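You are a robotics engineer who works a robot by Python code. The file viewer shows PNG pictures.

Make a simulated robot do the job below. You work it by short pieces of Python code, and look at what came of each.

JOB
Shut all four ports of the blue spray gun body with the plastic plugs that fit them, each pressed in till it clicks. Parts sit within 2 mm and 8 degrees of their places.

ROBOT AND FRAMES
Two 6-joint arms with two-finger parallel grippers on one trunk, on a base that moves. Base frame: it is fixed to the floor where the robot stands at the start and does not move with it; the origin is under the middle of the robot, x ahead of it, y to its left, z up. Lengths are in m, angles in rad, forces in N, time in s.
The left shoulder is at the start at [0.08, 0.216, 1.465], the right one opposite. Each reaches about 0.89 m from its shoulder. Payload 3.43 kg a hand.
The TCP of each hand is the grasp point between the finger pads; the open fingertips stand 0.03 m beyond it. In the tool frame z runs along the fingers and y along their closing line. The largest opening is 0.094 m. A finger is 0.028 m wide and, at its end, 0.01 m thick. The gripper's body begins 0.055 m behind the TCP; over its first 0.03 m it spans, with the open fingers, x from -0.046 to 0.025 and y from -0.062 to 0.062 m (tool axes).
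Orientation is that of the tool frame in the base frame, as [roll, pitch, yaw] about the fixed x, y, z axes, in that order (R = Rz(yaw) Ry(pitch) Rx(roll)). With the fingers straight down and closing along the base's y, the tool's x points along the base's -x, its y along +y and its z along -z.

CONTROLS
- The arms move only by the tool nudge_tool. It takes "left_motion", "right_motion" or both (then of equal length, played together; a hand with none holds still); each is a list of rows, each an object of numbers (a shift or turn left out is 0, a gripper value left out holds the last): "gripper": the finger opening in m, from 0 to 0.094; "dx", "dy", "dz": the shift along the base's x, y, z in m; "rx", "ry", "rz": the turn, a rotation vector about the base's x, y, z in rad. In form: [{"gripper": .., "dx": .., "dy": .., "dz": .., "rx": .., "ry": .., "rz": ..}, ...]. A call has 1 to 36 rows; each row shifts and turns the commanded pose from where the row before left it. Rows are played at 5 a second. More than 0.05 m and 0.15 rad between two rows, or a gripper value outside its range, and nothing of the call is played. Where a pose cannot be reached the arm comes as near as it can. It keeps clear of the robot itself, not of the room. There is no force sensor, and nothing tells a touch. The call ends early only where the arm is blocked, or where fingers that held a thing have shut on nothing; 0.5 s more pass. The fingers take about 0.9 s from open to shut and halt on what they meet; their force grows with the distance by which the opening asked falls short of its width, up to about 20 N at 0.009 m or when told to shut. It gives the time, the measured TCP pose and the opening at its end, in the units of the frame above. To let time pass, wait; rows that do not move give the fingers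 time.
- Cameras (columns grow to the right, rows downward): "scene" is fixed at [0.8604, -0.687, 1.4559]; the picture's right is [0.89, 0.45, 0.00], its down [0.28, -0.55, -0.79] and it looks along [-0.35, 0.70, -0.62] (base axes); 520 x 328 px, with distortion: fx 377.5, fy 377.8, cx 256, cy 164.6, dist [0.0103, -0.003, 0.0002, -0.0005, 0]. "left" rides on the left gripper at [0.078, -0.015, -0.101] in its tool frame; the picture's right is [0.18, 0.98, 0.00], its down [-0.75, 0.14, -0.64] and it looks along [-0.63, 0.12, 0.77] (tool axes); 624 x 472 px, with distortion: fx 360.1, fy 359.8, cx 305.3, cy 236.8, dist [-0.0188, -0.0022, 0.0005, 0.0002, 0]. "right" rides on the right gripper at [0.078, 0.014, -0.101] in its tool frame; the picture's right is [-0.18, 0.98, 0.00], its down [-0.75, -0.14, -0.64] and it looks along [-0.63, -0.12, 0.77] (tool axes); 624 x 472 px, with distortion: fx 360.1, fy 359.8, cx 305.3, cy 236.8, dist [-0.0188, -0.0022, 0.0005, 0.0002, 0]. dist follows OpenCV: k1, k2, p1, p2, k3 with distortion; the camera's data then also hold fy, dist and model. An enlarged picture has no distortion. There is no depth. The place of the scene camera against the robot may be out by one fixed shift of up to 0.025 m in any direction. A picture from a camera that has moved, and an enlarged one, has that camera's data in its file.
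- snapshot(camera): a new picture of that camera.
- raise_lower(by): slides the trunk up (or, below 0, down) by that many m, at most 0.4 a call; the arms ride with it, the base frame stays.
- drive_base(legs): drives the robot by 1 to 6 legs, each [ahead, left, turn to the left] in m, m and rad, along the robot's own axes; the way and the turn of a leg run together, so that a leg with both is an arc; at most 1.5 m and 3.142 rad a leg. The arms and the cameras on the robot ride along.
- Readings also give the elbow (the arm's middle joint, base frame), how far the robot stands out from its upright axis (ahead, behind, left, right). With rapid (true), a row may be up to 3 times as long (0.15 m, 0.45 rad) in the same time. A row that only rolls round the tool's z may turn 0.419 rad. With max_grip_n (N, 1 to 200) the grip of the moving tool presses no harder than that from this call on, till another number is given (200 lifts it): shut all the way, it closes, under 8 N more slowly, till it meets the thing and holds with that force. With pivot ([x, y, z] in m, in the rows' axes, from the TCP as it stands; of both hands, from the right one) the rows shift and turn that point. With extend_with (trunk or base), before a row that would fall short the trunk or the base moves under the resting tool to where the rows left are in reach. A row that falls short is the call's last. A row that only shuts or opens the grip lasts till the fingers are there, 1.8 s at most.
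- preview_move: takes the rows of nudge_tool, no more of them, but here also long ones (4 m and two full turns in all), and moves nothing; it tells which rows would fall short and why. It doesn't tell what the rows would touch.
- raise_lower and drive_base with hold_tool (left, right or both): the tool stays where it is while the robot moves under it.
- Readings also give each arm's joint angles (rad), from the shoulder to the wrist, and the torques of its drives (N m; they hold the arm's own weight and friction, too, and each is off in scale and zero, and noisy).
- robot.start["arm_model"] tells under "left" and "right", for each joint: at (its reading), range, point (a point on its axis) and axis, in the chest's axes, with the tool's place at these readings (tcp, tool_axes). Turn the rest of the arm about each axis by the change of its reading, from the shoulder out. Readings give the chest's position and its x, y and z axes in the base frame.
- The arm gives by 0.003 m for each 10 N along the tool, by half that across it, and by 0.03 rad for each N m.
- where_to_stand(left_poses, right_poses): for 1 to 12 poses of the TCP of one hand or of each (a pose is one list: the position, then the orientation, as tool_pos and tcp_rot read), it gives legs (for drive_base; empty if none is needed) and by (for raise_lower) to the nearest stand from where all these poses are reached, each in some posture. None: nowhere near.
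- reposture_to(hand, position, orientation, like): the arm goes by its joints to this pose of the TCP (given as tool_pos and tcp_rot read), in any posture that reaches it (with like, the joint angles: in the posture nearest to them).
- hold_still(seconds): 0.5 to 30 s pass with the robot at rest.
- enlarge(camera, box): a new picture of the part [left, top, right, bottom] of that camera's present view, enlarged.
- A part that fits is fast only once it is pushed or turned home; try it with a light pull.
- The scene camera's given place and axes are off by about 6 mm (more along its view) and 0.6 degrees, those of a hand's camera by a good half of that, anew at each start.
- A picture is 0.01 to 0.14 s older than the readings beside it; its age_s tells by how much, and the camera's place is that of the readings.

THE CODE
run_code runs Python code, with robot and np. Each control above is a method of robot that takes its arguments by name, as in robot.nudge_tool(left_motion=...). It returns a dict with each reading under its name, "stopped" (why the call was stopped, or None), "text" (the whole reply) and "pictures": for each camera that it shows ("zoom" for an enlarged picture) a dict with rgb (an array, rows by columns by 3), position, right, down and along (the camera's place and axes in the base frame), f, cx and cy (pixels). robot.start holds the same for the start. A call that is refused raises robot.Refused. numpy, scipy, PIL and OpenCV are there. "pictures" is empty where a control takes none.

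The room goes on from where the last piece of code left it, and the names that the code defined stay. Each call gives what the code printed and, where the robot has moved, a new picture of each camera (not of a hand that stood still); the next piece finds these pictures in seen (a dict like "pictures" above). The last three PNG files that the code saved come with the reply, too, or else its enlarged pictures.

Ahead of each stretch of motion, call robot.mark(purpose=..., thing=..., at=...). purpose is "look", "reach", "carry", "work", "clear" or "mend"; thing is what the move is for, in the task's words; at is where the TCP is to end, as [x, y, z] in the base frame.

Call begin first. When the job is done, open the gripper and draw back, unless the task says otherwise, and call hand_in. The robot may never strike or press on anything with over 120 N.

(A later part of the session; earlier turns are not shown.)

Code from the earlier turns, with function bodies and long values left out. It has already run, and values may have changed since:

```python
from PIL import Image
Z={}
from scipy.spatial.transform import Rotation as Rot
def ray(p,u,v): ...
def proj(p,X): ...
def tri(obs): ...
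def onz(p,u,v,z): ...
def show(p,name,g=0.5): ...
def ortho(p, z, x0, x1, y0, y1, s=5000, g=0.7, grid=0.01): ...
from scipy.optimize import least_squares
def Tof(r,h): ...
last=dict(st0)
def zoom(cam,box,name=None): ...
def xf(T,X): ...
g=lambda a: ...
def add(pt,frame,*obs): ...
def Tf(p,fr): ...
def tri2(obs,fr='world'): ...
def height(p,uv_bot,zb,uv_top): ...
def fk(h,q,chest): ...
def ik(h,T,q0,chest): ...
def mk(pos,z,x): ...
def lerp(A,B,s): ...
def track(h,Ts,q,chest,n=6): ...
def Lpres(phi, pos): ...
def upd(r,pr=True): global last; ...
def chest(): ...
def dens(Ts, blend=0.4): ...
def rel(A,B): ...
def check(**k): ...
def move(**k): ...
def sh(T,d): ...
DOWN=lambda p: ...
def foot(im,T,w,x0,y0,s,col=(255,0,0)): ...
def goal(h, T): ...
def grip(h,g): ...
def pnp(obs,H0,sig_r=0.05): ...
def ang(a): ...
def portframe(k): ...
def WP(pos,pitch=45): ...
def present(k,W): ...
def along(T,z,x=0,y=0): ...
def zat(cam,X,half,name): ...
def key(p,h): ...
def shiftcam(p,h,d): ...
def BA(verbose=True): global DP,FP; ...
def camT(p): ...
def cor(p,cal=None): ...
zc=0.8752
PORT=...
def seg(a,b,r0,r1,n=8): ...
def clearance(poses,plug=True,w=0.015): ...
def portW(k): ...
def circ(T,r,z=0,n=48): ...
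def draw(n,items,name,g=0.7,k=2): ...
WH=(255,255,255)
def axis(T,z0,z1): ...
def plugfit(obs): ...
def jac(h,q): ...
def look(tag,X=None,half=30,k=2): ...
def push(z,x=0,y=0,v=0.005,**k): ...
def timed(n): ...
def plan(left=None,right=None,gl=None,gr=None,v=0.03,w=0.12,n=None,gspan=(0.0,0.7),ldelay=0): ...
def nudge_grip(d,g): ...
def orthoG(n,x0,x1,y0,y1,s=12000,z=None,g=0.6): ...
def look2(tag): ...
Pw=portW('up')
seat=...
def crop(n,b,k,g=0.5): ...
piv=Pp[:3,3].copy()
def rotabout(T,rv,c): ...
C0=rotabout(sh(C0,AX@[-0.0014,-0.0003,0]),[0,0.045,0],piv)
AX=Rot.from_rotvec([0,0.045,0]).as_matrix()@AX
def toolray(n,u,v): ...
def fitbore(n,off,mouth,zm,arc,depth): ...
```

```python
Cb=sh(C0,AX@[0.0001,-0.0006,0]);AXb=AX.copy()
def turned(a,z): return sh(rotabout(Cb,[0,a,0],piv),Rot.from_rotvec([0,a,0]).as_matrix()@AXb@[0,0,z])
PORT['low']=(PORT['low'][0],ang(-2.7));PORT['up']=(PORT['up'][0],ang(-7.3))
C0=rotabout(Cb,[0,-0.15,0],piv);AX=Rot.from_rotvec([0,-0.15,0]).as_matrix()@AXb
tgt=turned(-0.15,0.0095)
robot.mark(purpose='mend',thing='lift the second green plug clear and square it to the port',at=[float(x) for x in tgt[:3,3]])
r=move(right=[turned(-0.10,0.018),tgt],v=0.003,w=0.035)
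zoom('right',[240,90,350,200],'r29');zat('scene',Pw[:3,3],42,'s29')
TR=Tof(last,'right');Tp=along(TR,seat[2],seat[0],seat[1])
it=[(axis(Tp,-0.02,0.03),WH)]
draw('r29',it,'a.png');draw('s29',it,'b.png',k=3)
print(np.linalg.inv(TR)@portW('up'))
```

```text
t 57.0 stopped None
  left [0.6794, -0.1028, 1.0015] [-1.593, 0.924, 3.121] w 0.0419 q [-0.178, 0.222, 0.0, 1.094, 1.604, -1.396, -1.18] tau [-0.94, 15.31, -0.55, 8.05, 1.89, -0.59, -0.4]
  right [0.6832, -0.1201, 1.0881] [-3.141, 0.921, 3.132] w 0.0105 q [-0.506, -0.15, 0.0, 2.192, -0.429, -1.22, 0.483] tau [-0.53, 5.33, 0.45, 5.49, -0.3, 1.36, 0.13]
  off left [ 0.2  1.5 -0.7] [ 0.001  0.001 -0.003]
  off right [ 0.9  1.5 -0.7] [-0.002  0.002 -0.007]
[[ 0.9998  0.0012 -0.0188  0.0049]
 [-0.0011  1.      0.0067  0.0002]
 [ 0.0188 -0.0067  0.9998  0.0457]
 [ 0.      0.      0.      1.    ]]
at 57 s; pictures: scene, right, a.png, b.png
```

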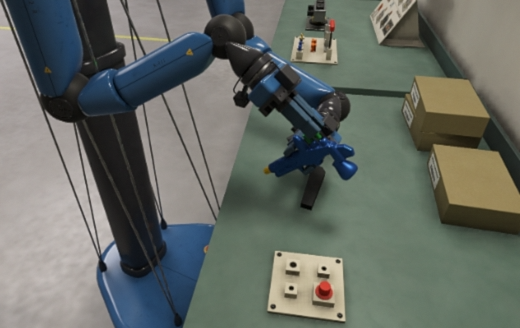

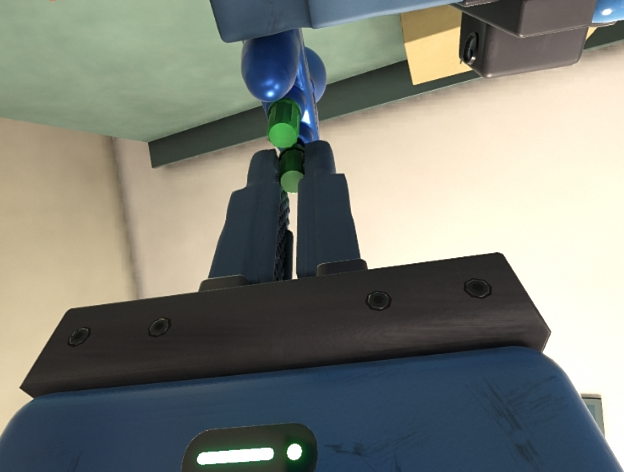

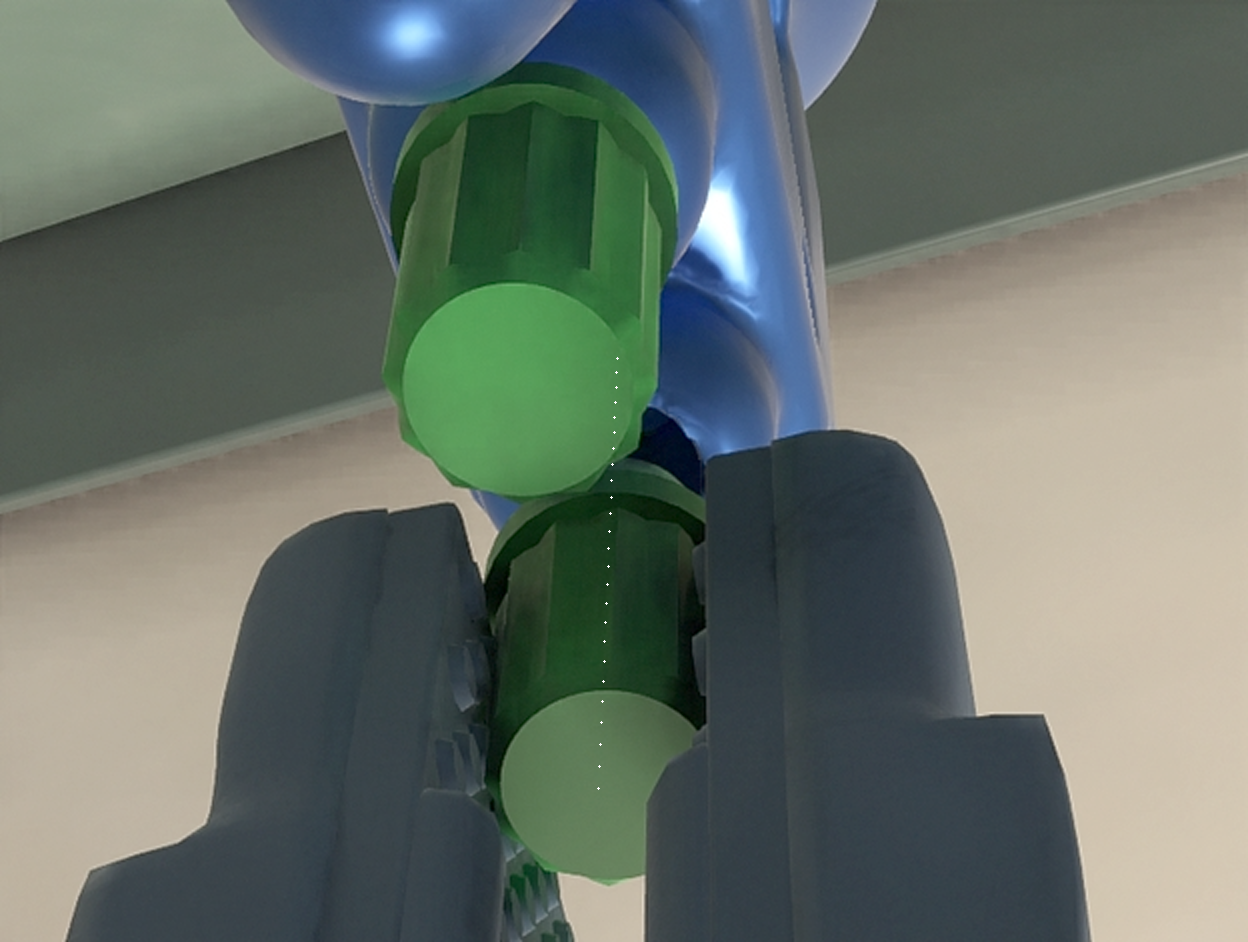

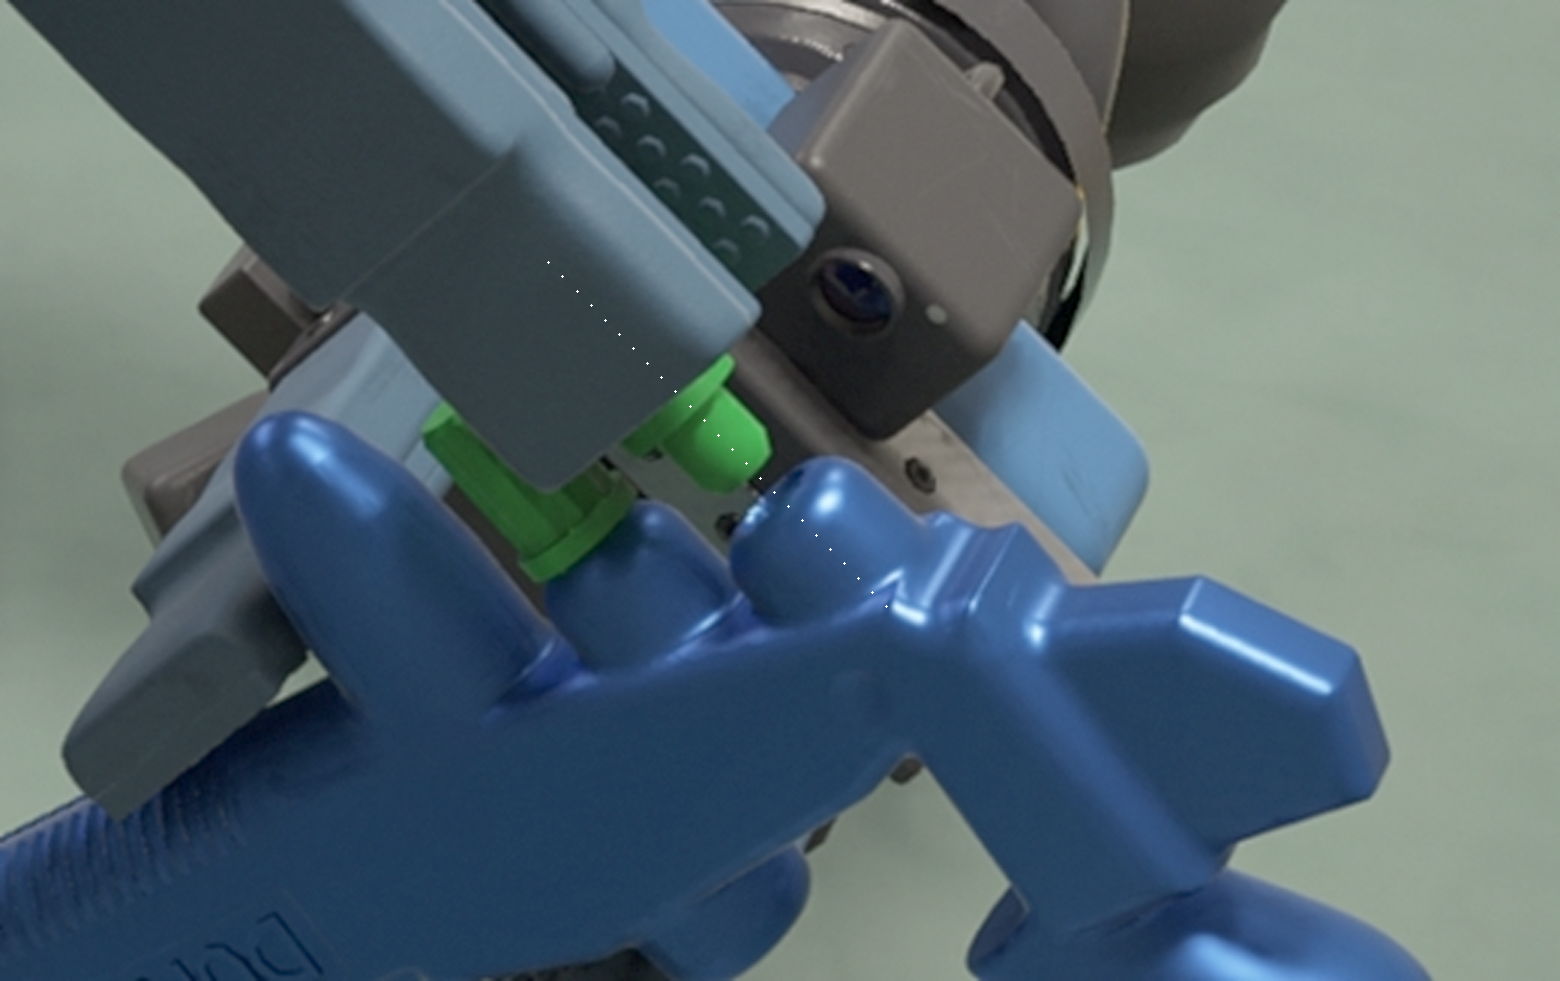

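```python
robot.mark(purpose='work',thing='press the second green plug home',at=[float(x) for x in along(TR,0.017)[:3,3]])
r=move(right=[sh(C0,AX@[-0.0003,-0.0002,0.013]),sh(C0,AX@[-0.0003,-0.0002,0.0305])],v=0.003)
look2('30')
Image.fromarray(np.vstack([crop(n,(90,310,400,410),4) for n in('l23','l30')])).save('c.png')
```

```text
t 59.1 stopped None
  left [0.6823, -0.1036, 0.9991] [-1.596, 0.903, 3.126] w 0.0419 q [-0.176, 0.225, 0.0, 1.087, 1.602, -1.389, -1.161] tau [-4.23, 13.93, -0.32, 9.86, 2.45, -2.84, -0.98]
  right [0.6956, -0.12, 1.0784] [3.132, 0.921, 3.129] w 0.0105 q [-0.48, -0.127, 0.0, 2.138, -0.408, -1.18, 0.475] tau [1.09, 6.58, -0.02, 3.28, -0.6, 2.09, 0.17]
  off left [ 3.1  0.7 -3.1] [0.003 0.022 0.005]
  off right [-3.6  1.9  2.1] [ 0.004  0.002 -0.002]
right TCP in left tool [-0.0707 -0.0389  0.0152]
at 59 s; pictures: scene, right, b.png, a.png, c.png
```

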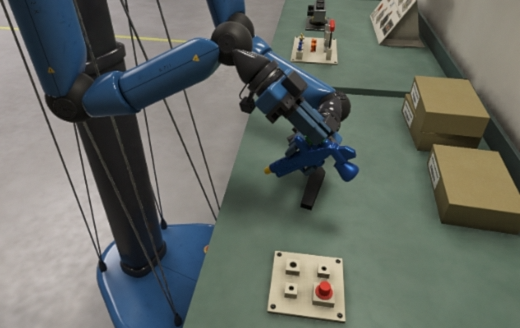

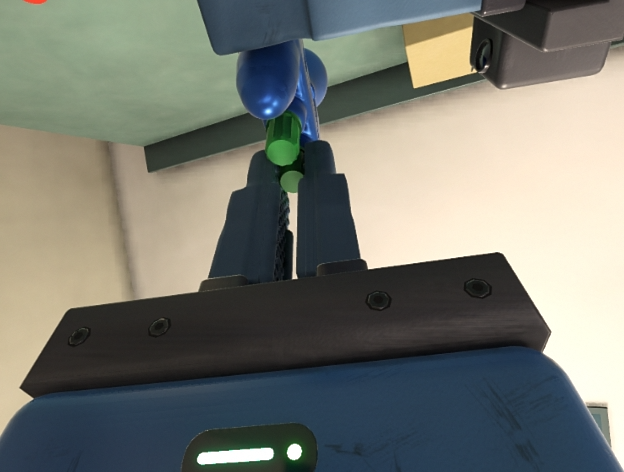

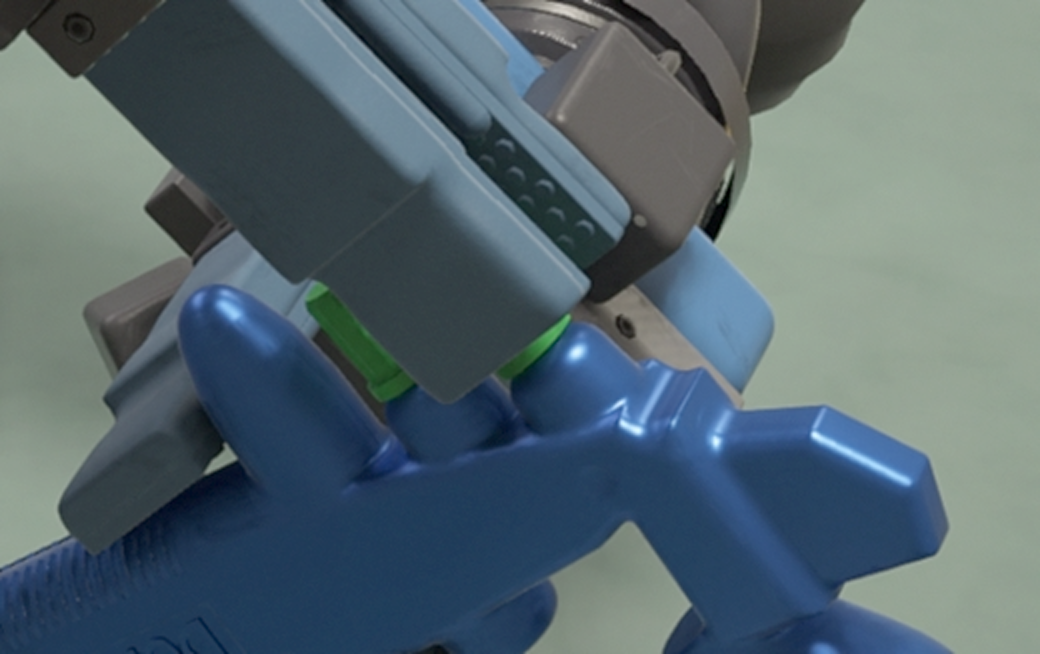

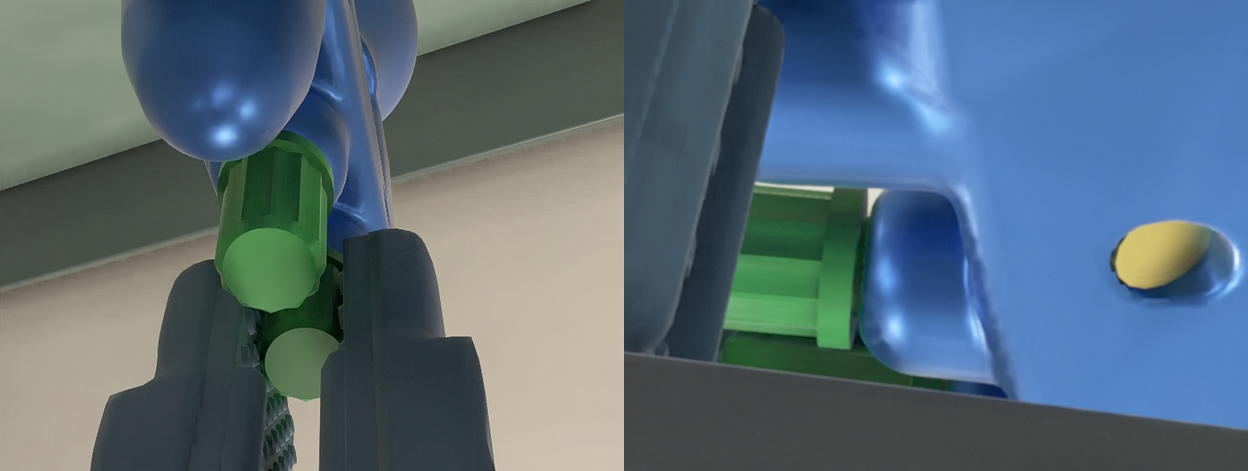

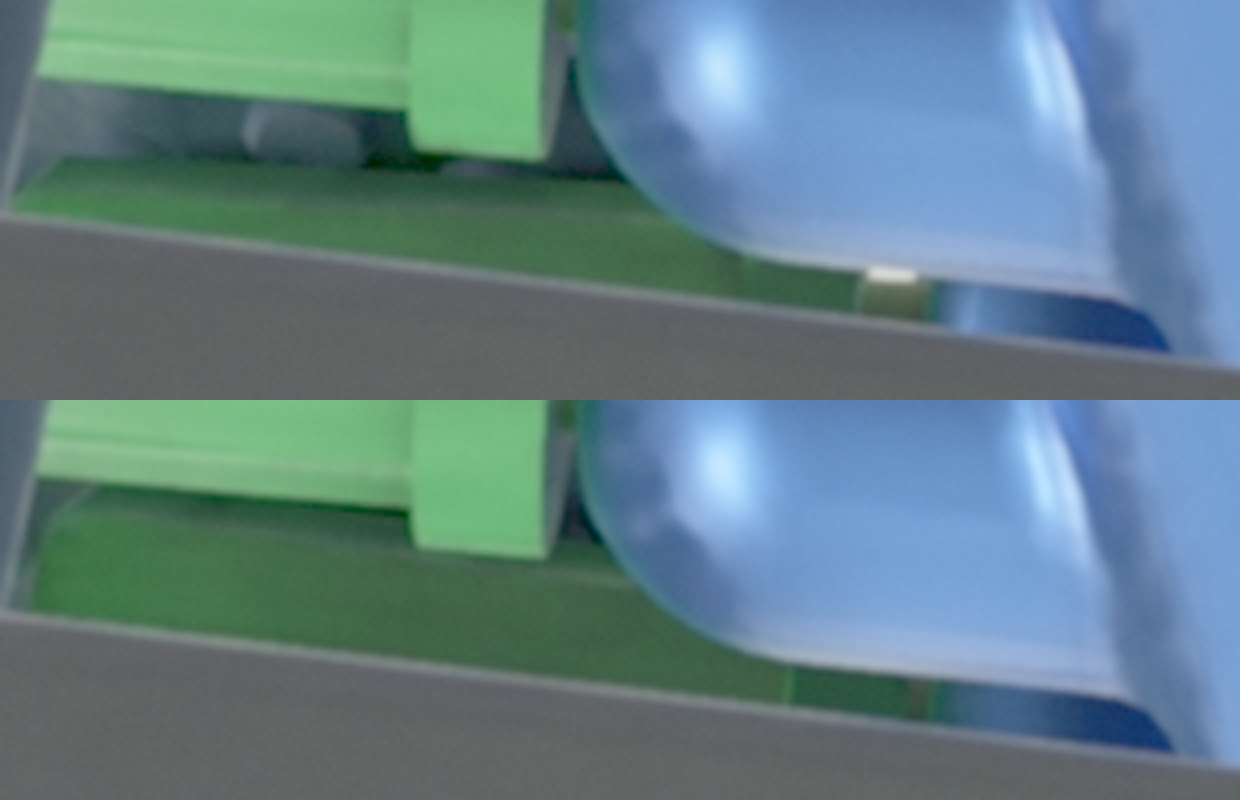

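```python
robot.mark(purpose='work',thing='light pull on the second green plug',at=[float(x) for x in along(TR,0.010)[:3,3]])
r=push(0.0165,-0.0003,-0.0002,v=0.004)
look2('31')
Image.fromarray(np.vstack([crop(n,(90,310,400,410),4) for n in('l30','l31')])).save('c.png')
```

```text
t 60.5 stopped None
  left [0.6804, -0.1028, 1.0013] [-1.592, 0.923, 3.122] w 0.0419 q [-0.178, 0.222, 0.0, 1.094, 1.602, -1.396, -1.18] tau [-0.68, 15.78, -0.55, 8.23, 1.88, -0.5, -0.34]
  right [0.6882, -0.1218, 1.0838] [3.134, 0.922, 3.128] w 0.0105 q [-0.496, -0.145, 0.0, 2.171, -0.421, -1.197, 0.483] tau [-1.08, 5.49, 0.82, 6.08, -0.35, 1.23, 0.06]
  off left [ 1.2  1.5 -0.9] [ 0.     0.002 -0.002]
  off right [ 0.2  0.1 -1. ] [ 0.003  0.001 -0.004]
right TCP in left tool [-0.0707 -0.0437  0.0179]
at 60 s; pictures: scene, right, b.png, a.png, c.png
```

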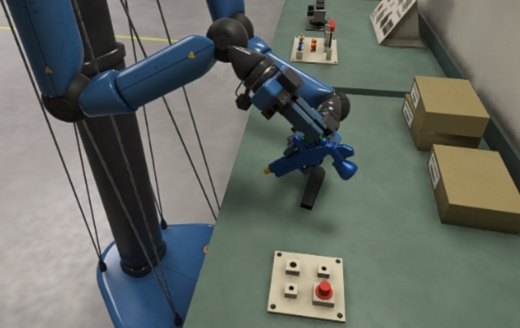

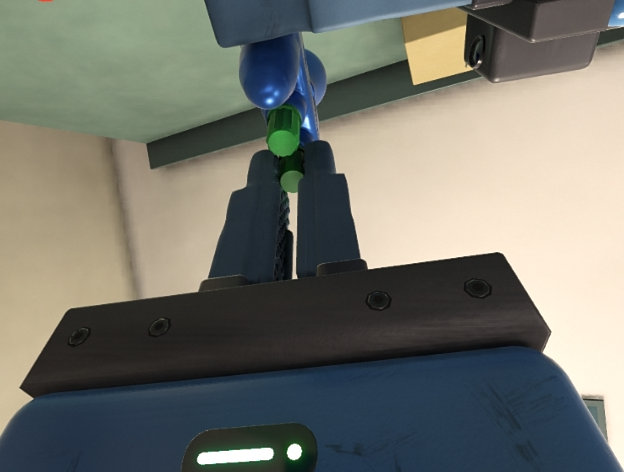

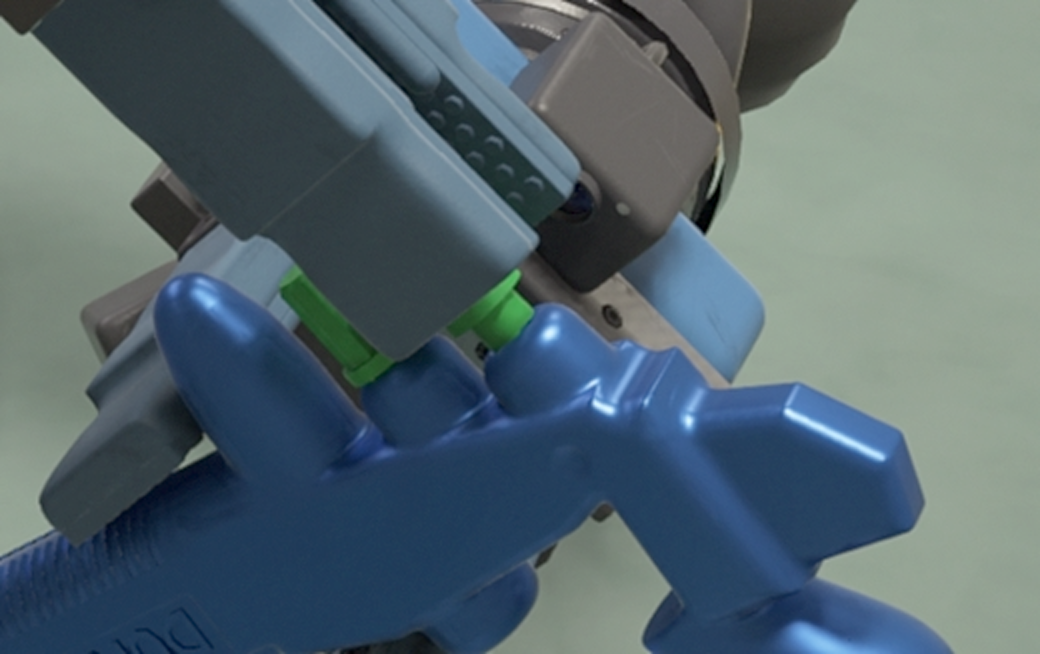

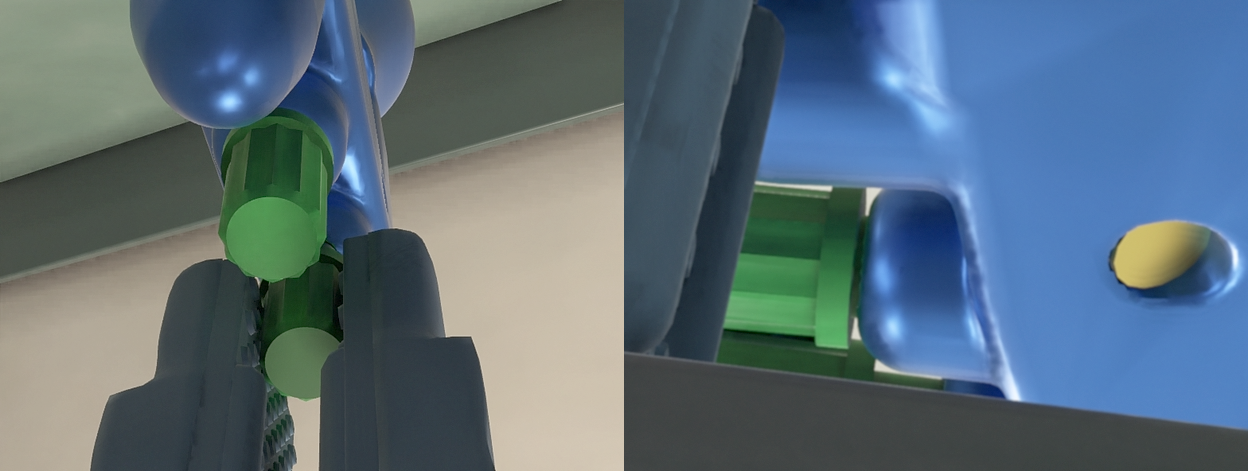

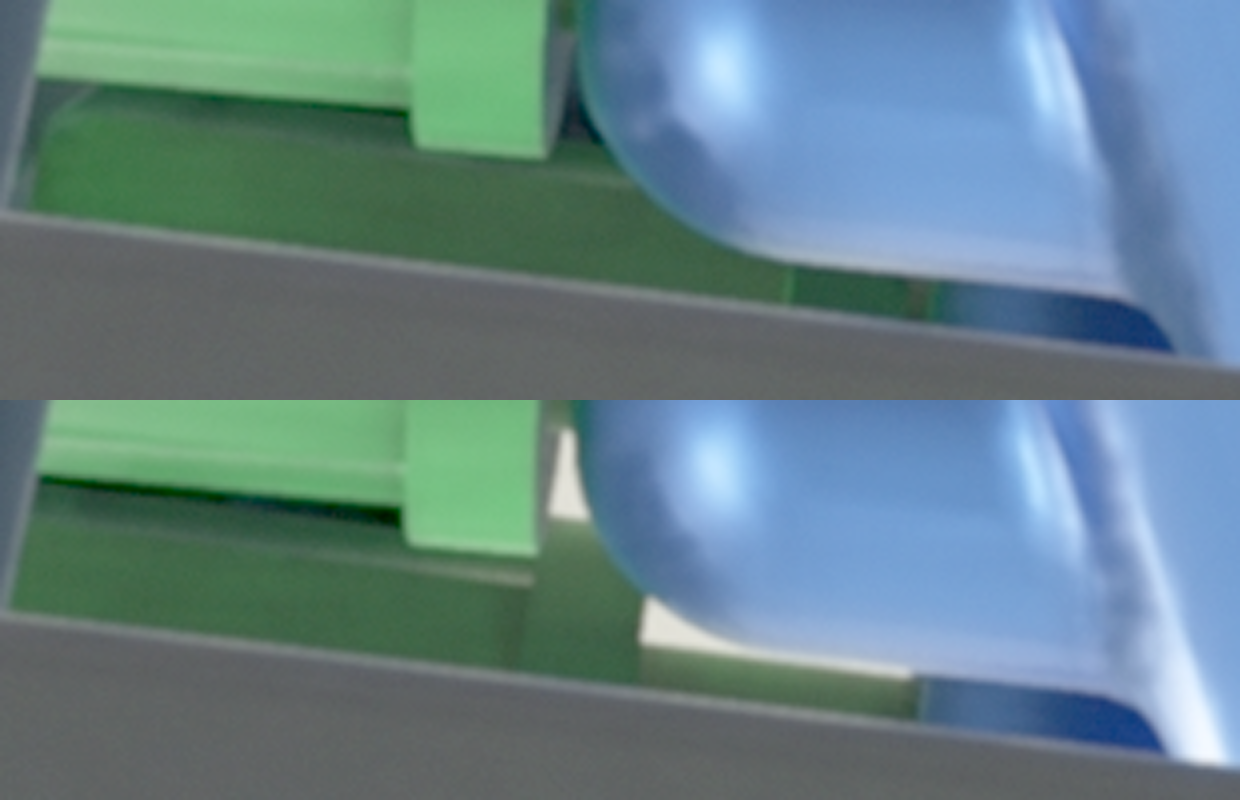

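```python
robot.mark(purpose='mend',thing='lift the second green plug clear',at=[float(x) for x in sh(C0,AX@[0,0,0.010])[:3,3]])
r=push(0.010,-0.0003,-0.0002,v=0.004)
zoom('right',[240,90,350,200],'r32');zat('scene',Pw[:3,3],42,'s32')
TR=Tof(last,'right');Tp=along(TR,seat[2],seat[0],seat[1])
it=[(axis(Tp,-0.02,0.03),WH)]
draw('r32',it,'a.png');draw('s32',it,'b.png',k=3)
```

```text
t 61.4 stopped None
  left [0.6805, -0.1028, 1.0014] [-1.592, 0.923, 3.122] w 0.0419 q [-0.178, 0.222, 0.0, 1.094, 1.602, -1.396, -1.18] tau [-1.09, 15.3, -0.46, 8.58, 1.9, -0.61, -0.35]
  right [0.6831, -0.1217, 1.0886] [3.136, 0.924, 3.13] w 0.0105 q [-0.504, -0.154, 0.0, 2.194, -0.426, -1.213, 0.485] tau [-1.26, 4.47, 0.39, 5.32, -0.57, 1.23, 0.2]
  off left [ 1.3  1.5 -0.8] [ 0.     0.002 -0.002]
  off right [ 0.3  0.2 -0.1] [ 0.001 -0.001 -0.004]
at 61 s; pictures: scene, right, a.png, b.png
```

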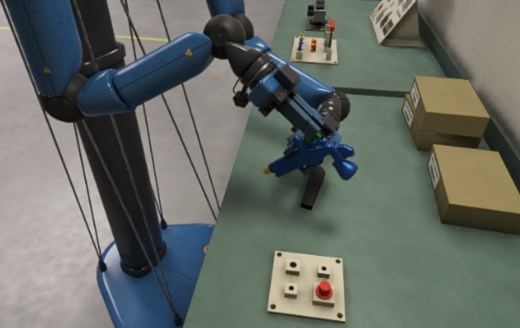

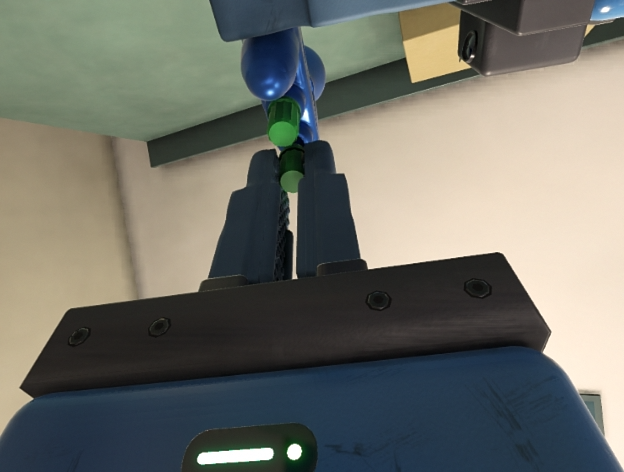

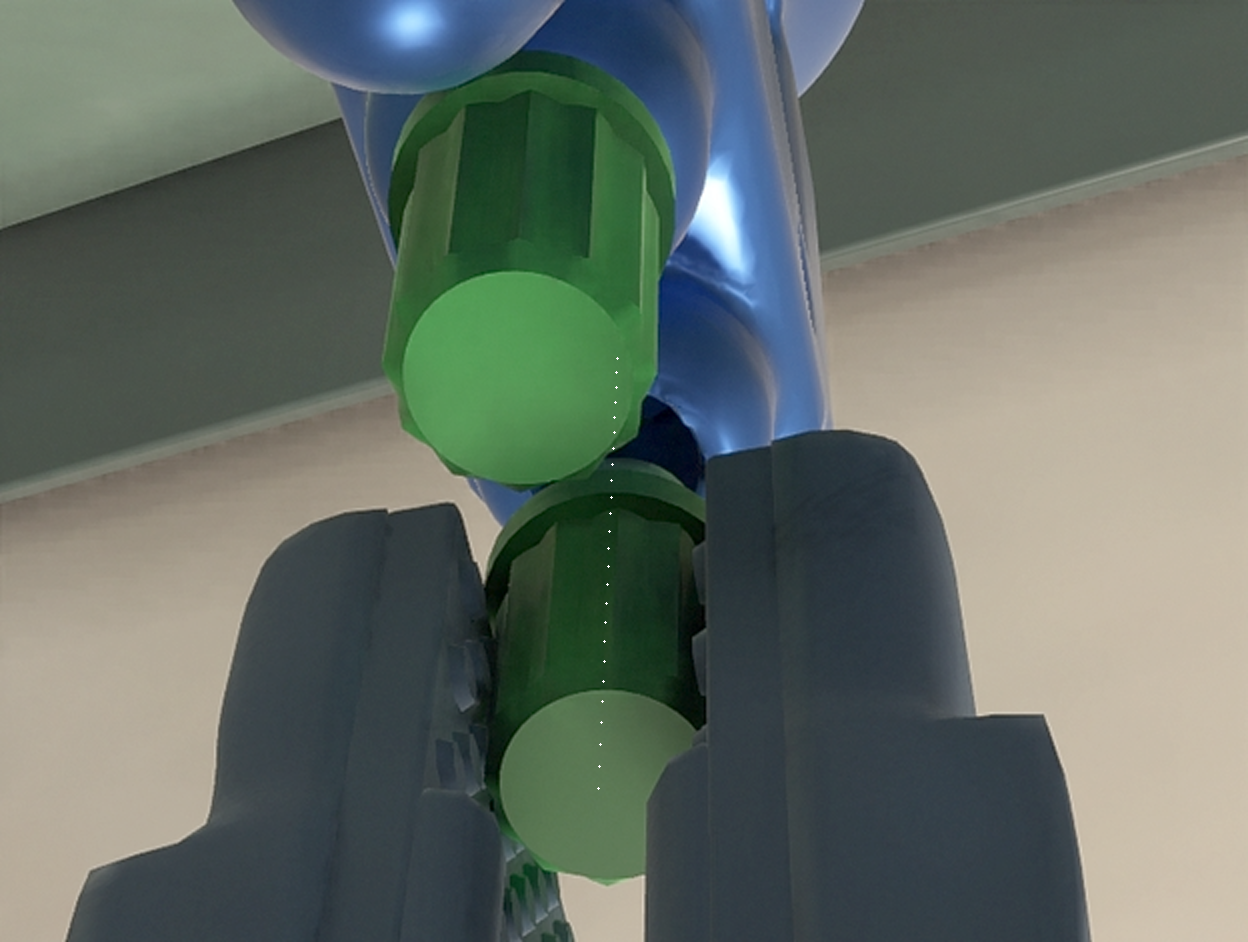

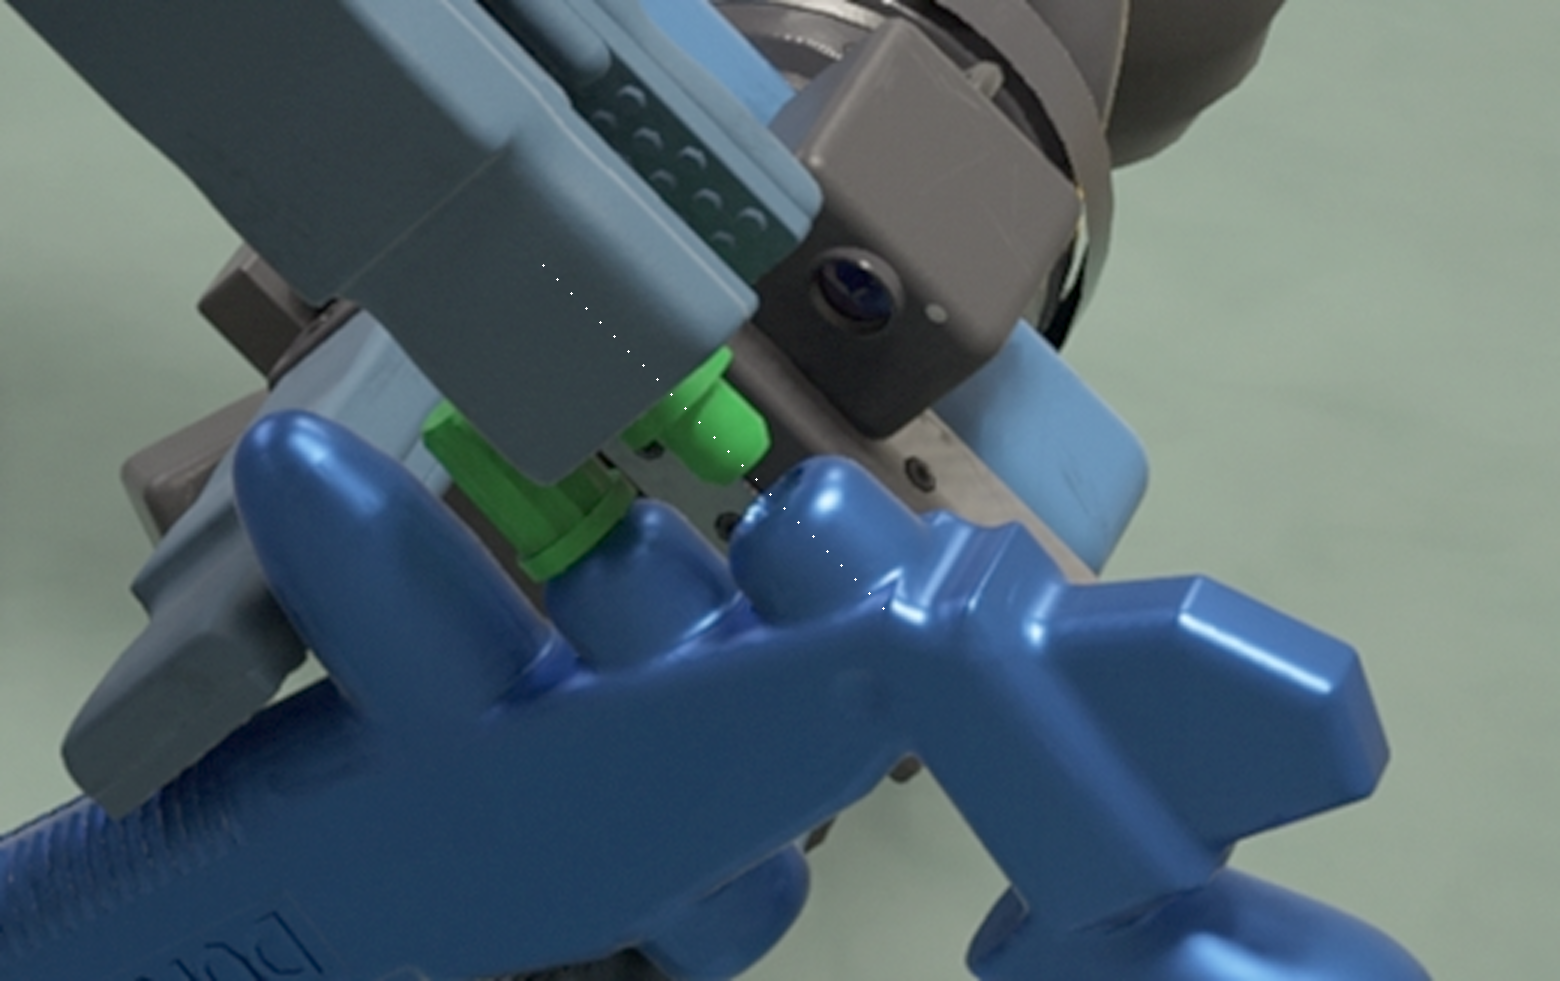

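```python
robot.mark(purpose='work',thing='press the second green plug home',at=[float(x) for x in along(TR,0.017)[:3,3]])
r=move(right=[sh(C0,AX@[-0.0002,-0.0002,0.018]),sh(C0,AX@[0.0007,-0.0002,0.032])],v=0.003)
look2('33')
Image.fromarray(np.vstack([crop(n,(90,310,400,410),4) for n in('l30','l33')])).save('c.png')
```

```text
t 63.4 stopped None
  left [0.6821, -0.1027, 0.9995] [-1.603, 0.898, 3.123] w 0.0423 q [-0.176, 0.227, 0.0, 1.087, 1.599, -1.389, -1.157] tau [-4.55, 15.69, -0.51, 10.09, 2.74, -3.01, -1.08]
  right [0.6973, -0.1217, 1.0766] [3.13, 0.92, 3.129] w 0.0105 q [-0.478, -0.129, 0.0, 2.136, -0.405, -1.175, 0.475] tau [2.05, 5.93, 0.08, 2.71, -0.6, 1.62, 0.15]
  off left [ 2.9  1.6 -2.7] [0.007 0.027 0.007]
  off right [-2.4  0.2  2. ] [0.005 0.003 0.   ]
right TCP in left tool [-0.07   -0.0365  0.0175]
at 63 s; pictures: scene, right, b.png, a.png, c.png
```

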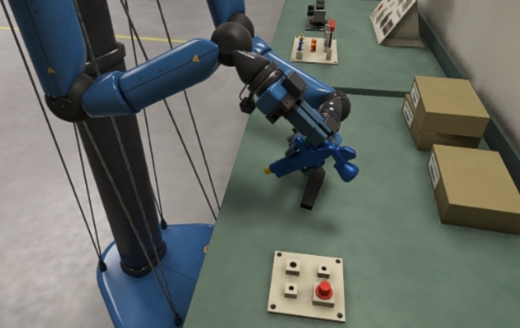

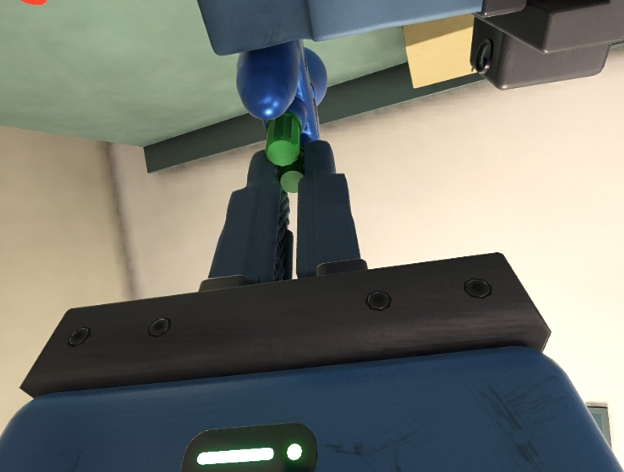

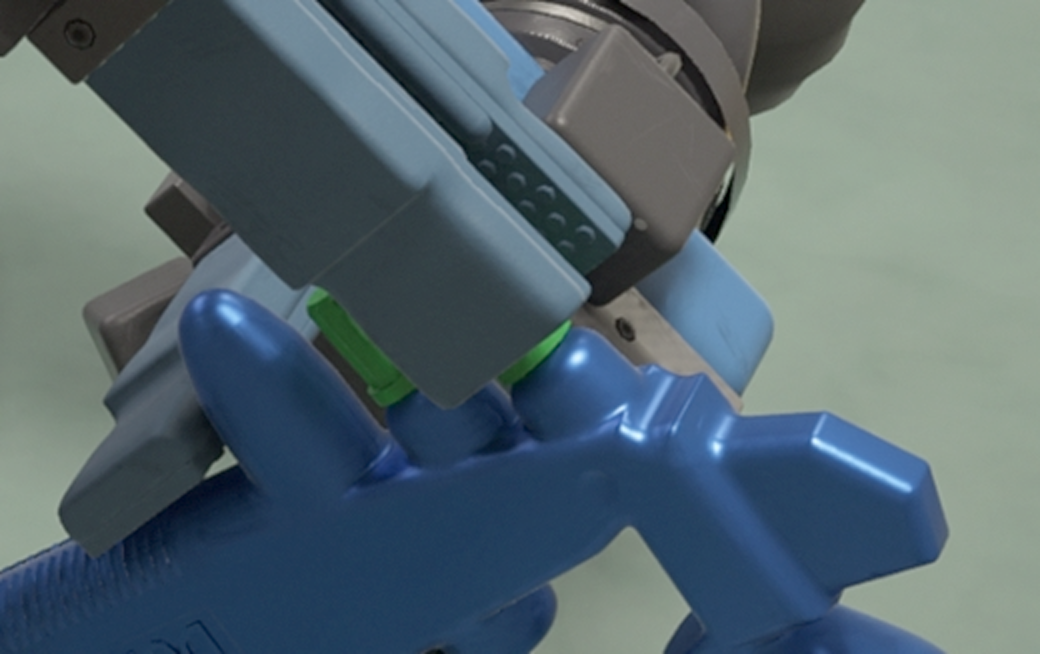

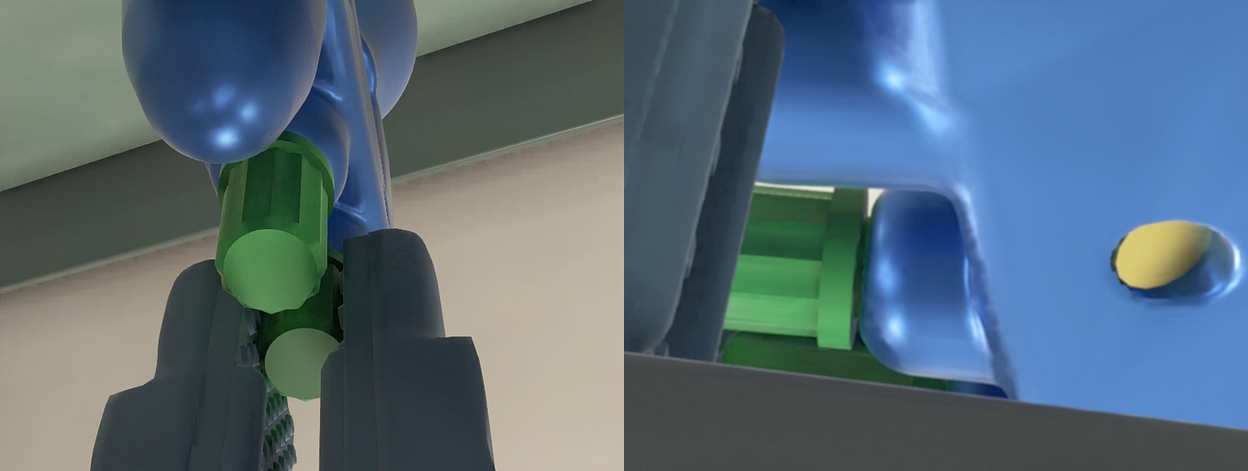

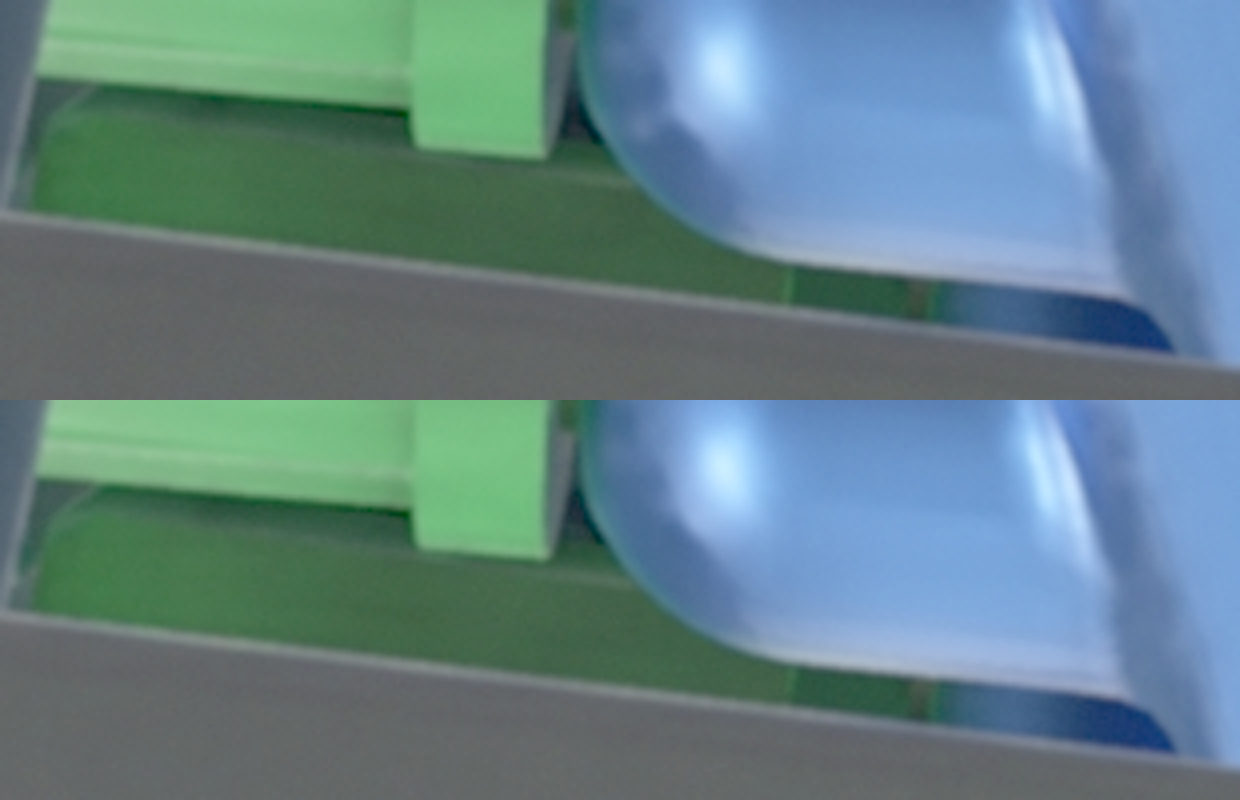

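```python
robot.mark(purpose='work',thing='light pull on the second green plug',at=[float(x) for x in along(TR,0.010)[:3,3]])
r=push(0.019,-0.0001,-0.0002,v=0.0035)
look2('34')
Image.fromarray(np.vstack([crop(n,(90,310,400,410),4) for n in('l33','l34')])).save('c.png')
```

```text
t 64.6 stopped None
  left [0.6799, -0.1032, 1.0011] [-1.59, 0.928, 3.121] w 0.042 q [-0.178, 0.222, 0.0, 1.098, 1.604, -1.4, -1.183] tau [-0.14, 15.24, -0.28, 7.62, 1.45, 0.16, -0.25]
  right [0.6921, -0.121, 1.0813] [3.134, 0.927, 3.13] w 0.0105 q [-0.489, -0.141, 0.0, 2.157, -0.421, -1.183, 0.483] tau [-1.81, 4.8, 0.28, 7.17, -0.35, 1.16, 0.11]
  off left [ 0.7  1.1 -1.1] [-0.001 -0.003 -0.005]
  off right [ 2.2  0.9 -1.8] [ 0.003 -0.004 -0.002]
right TCP in left tool [-0.0717 -0.0383  0.0168]
at 65 s; pictures: scene, right, left, b.png, a.png, c.png
```

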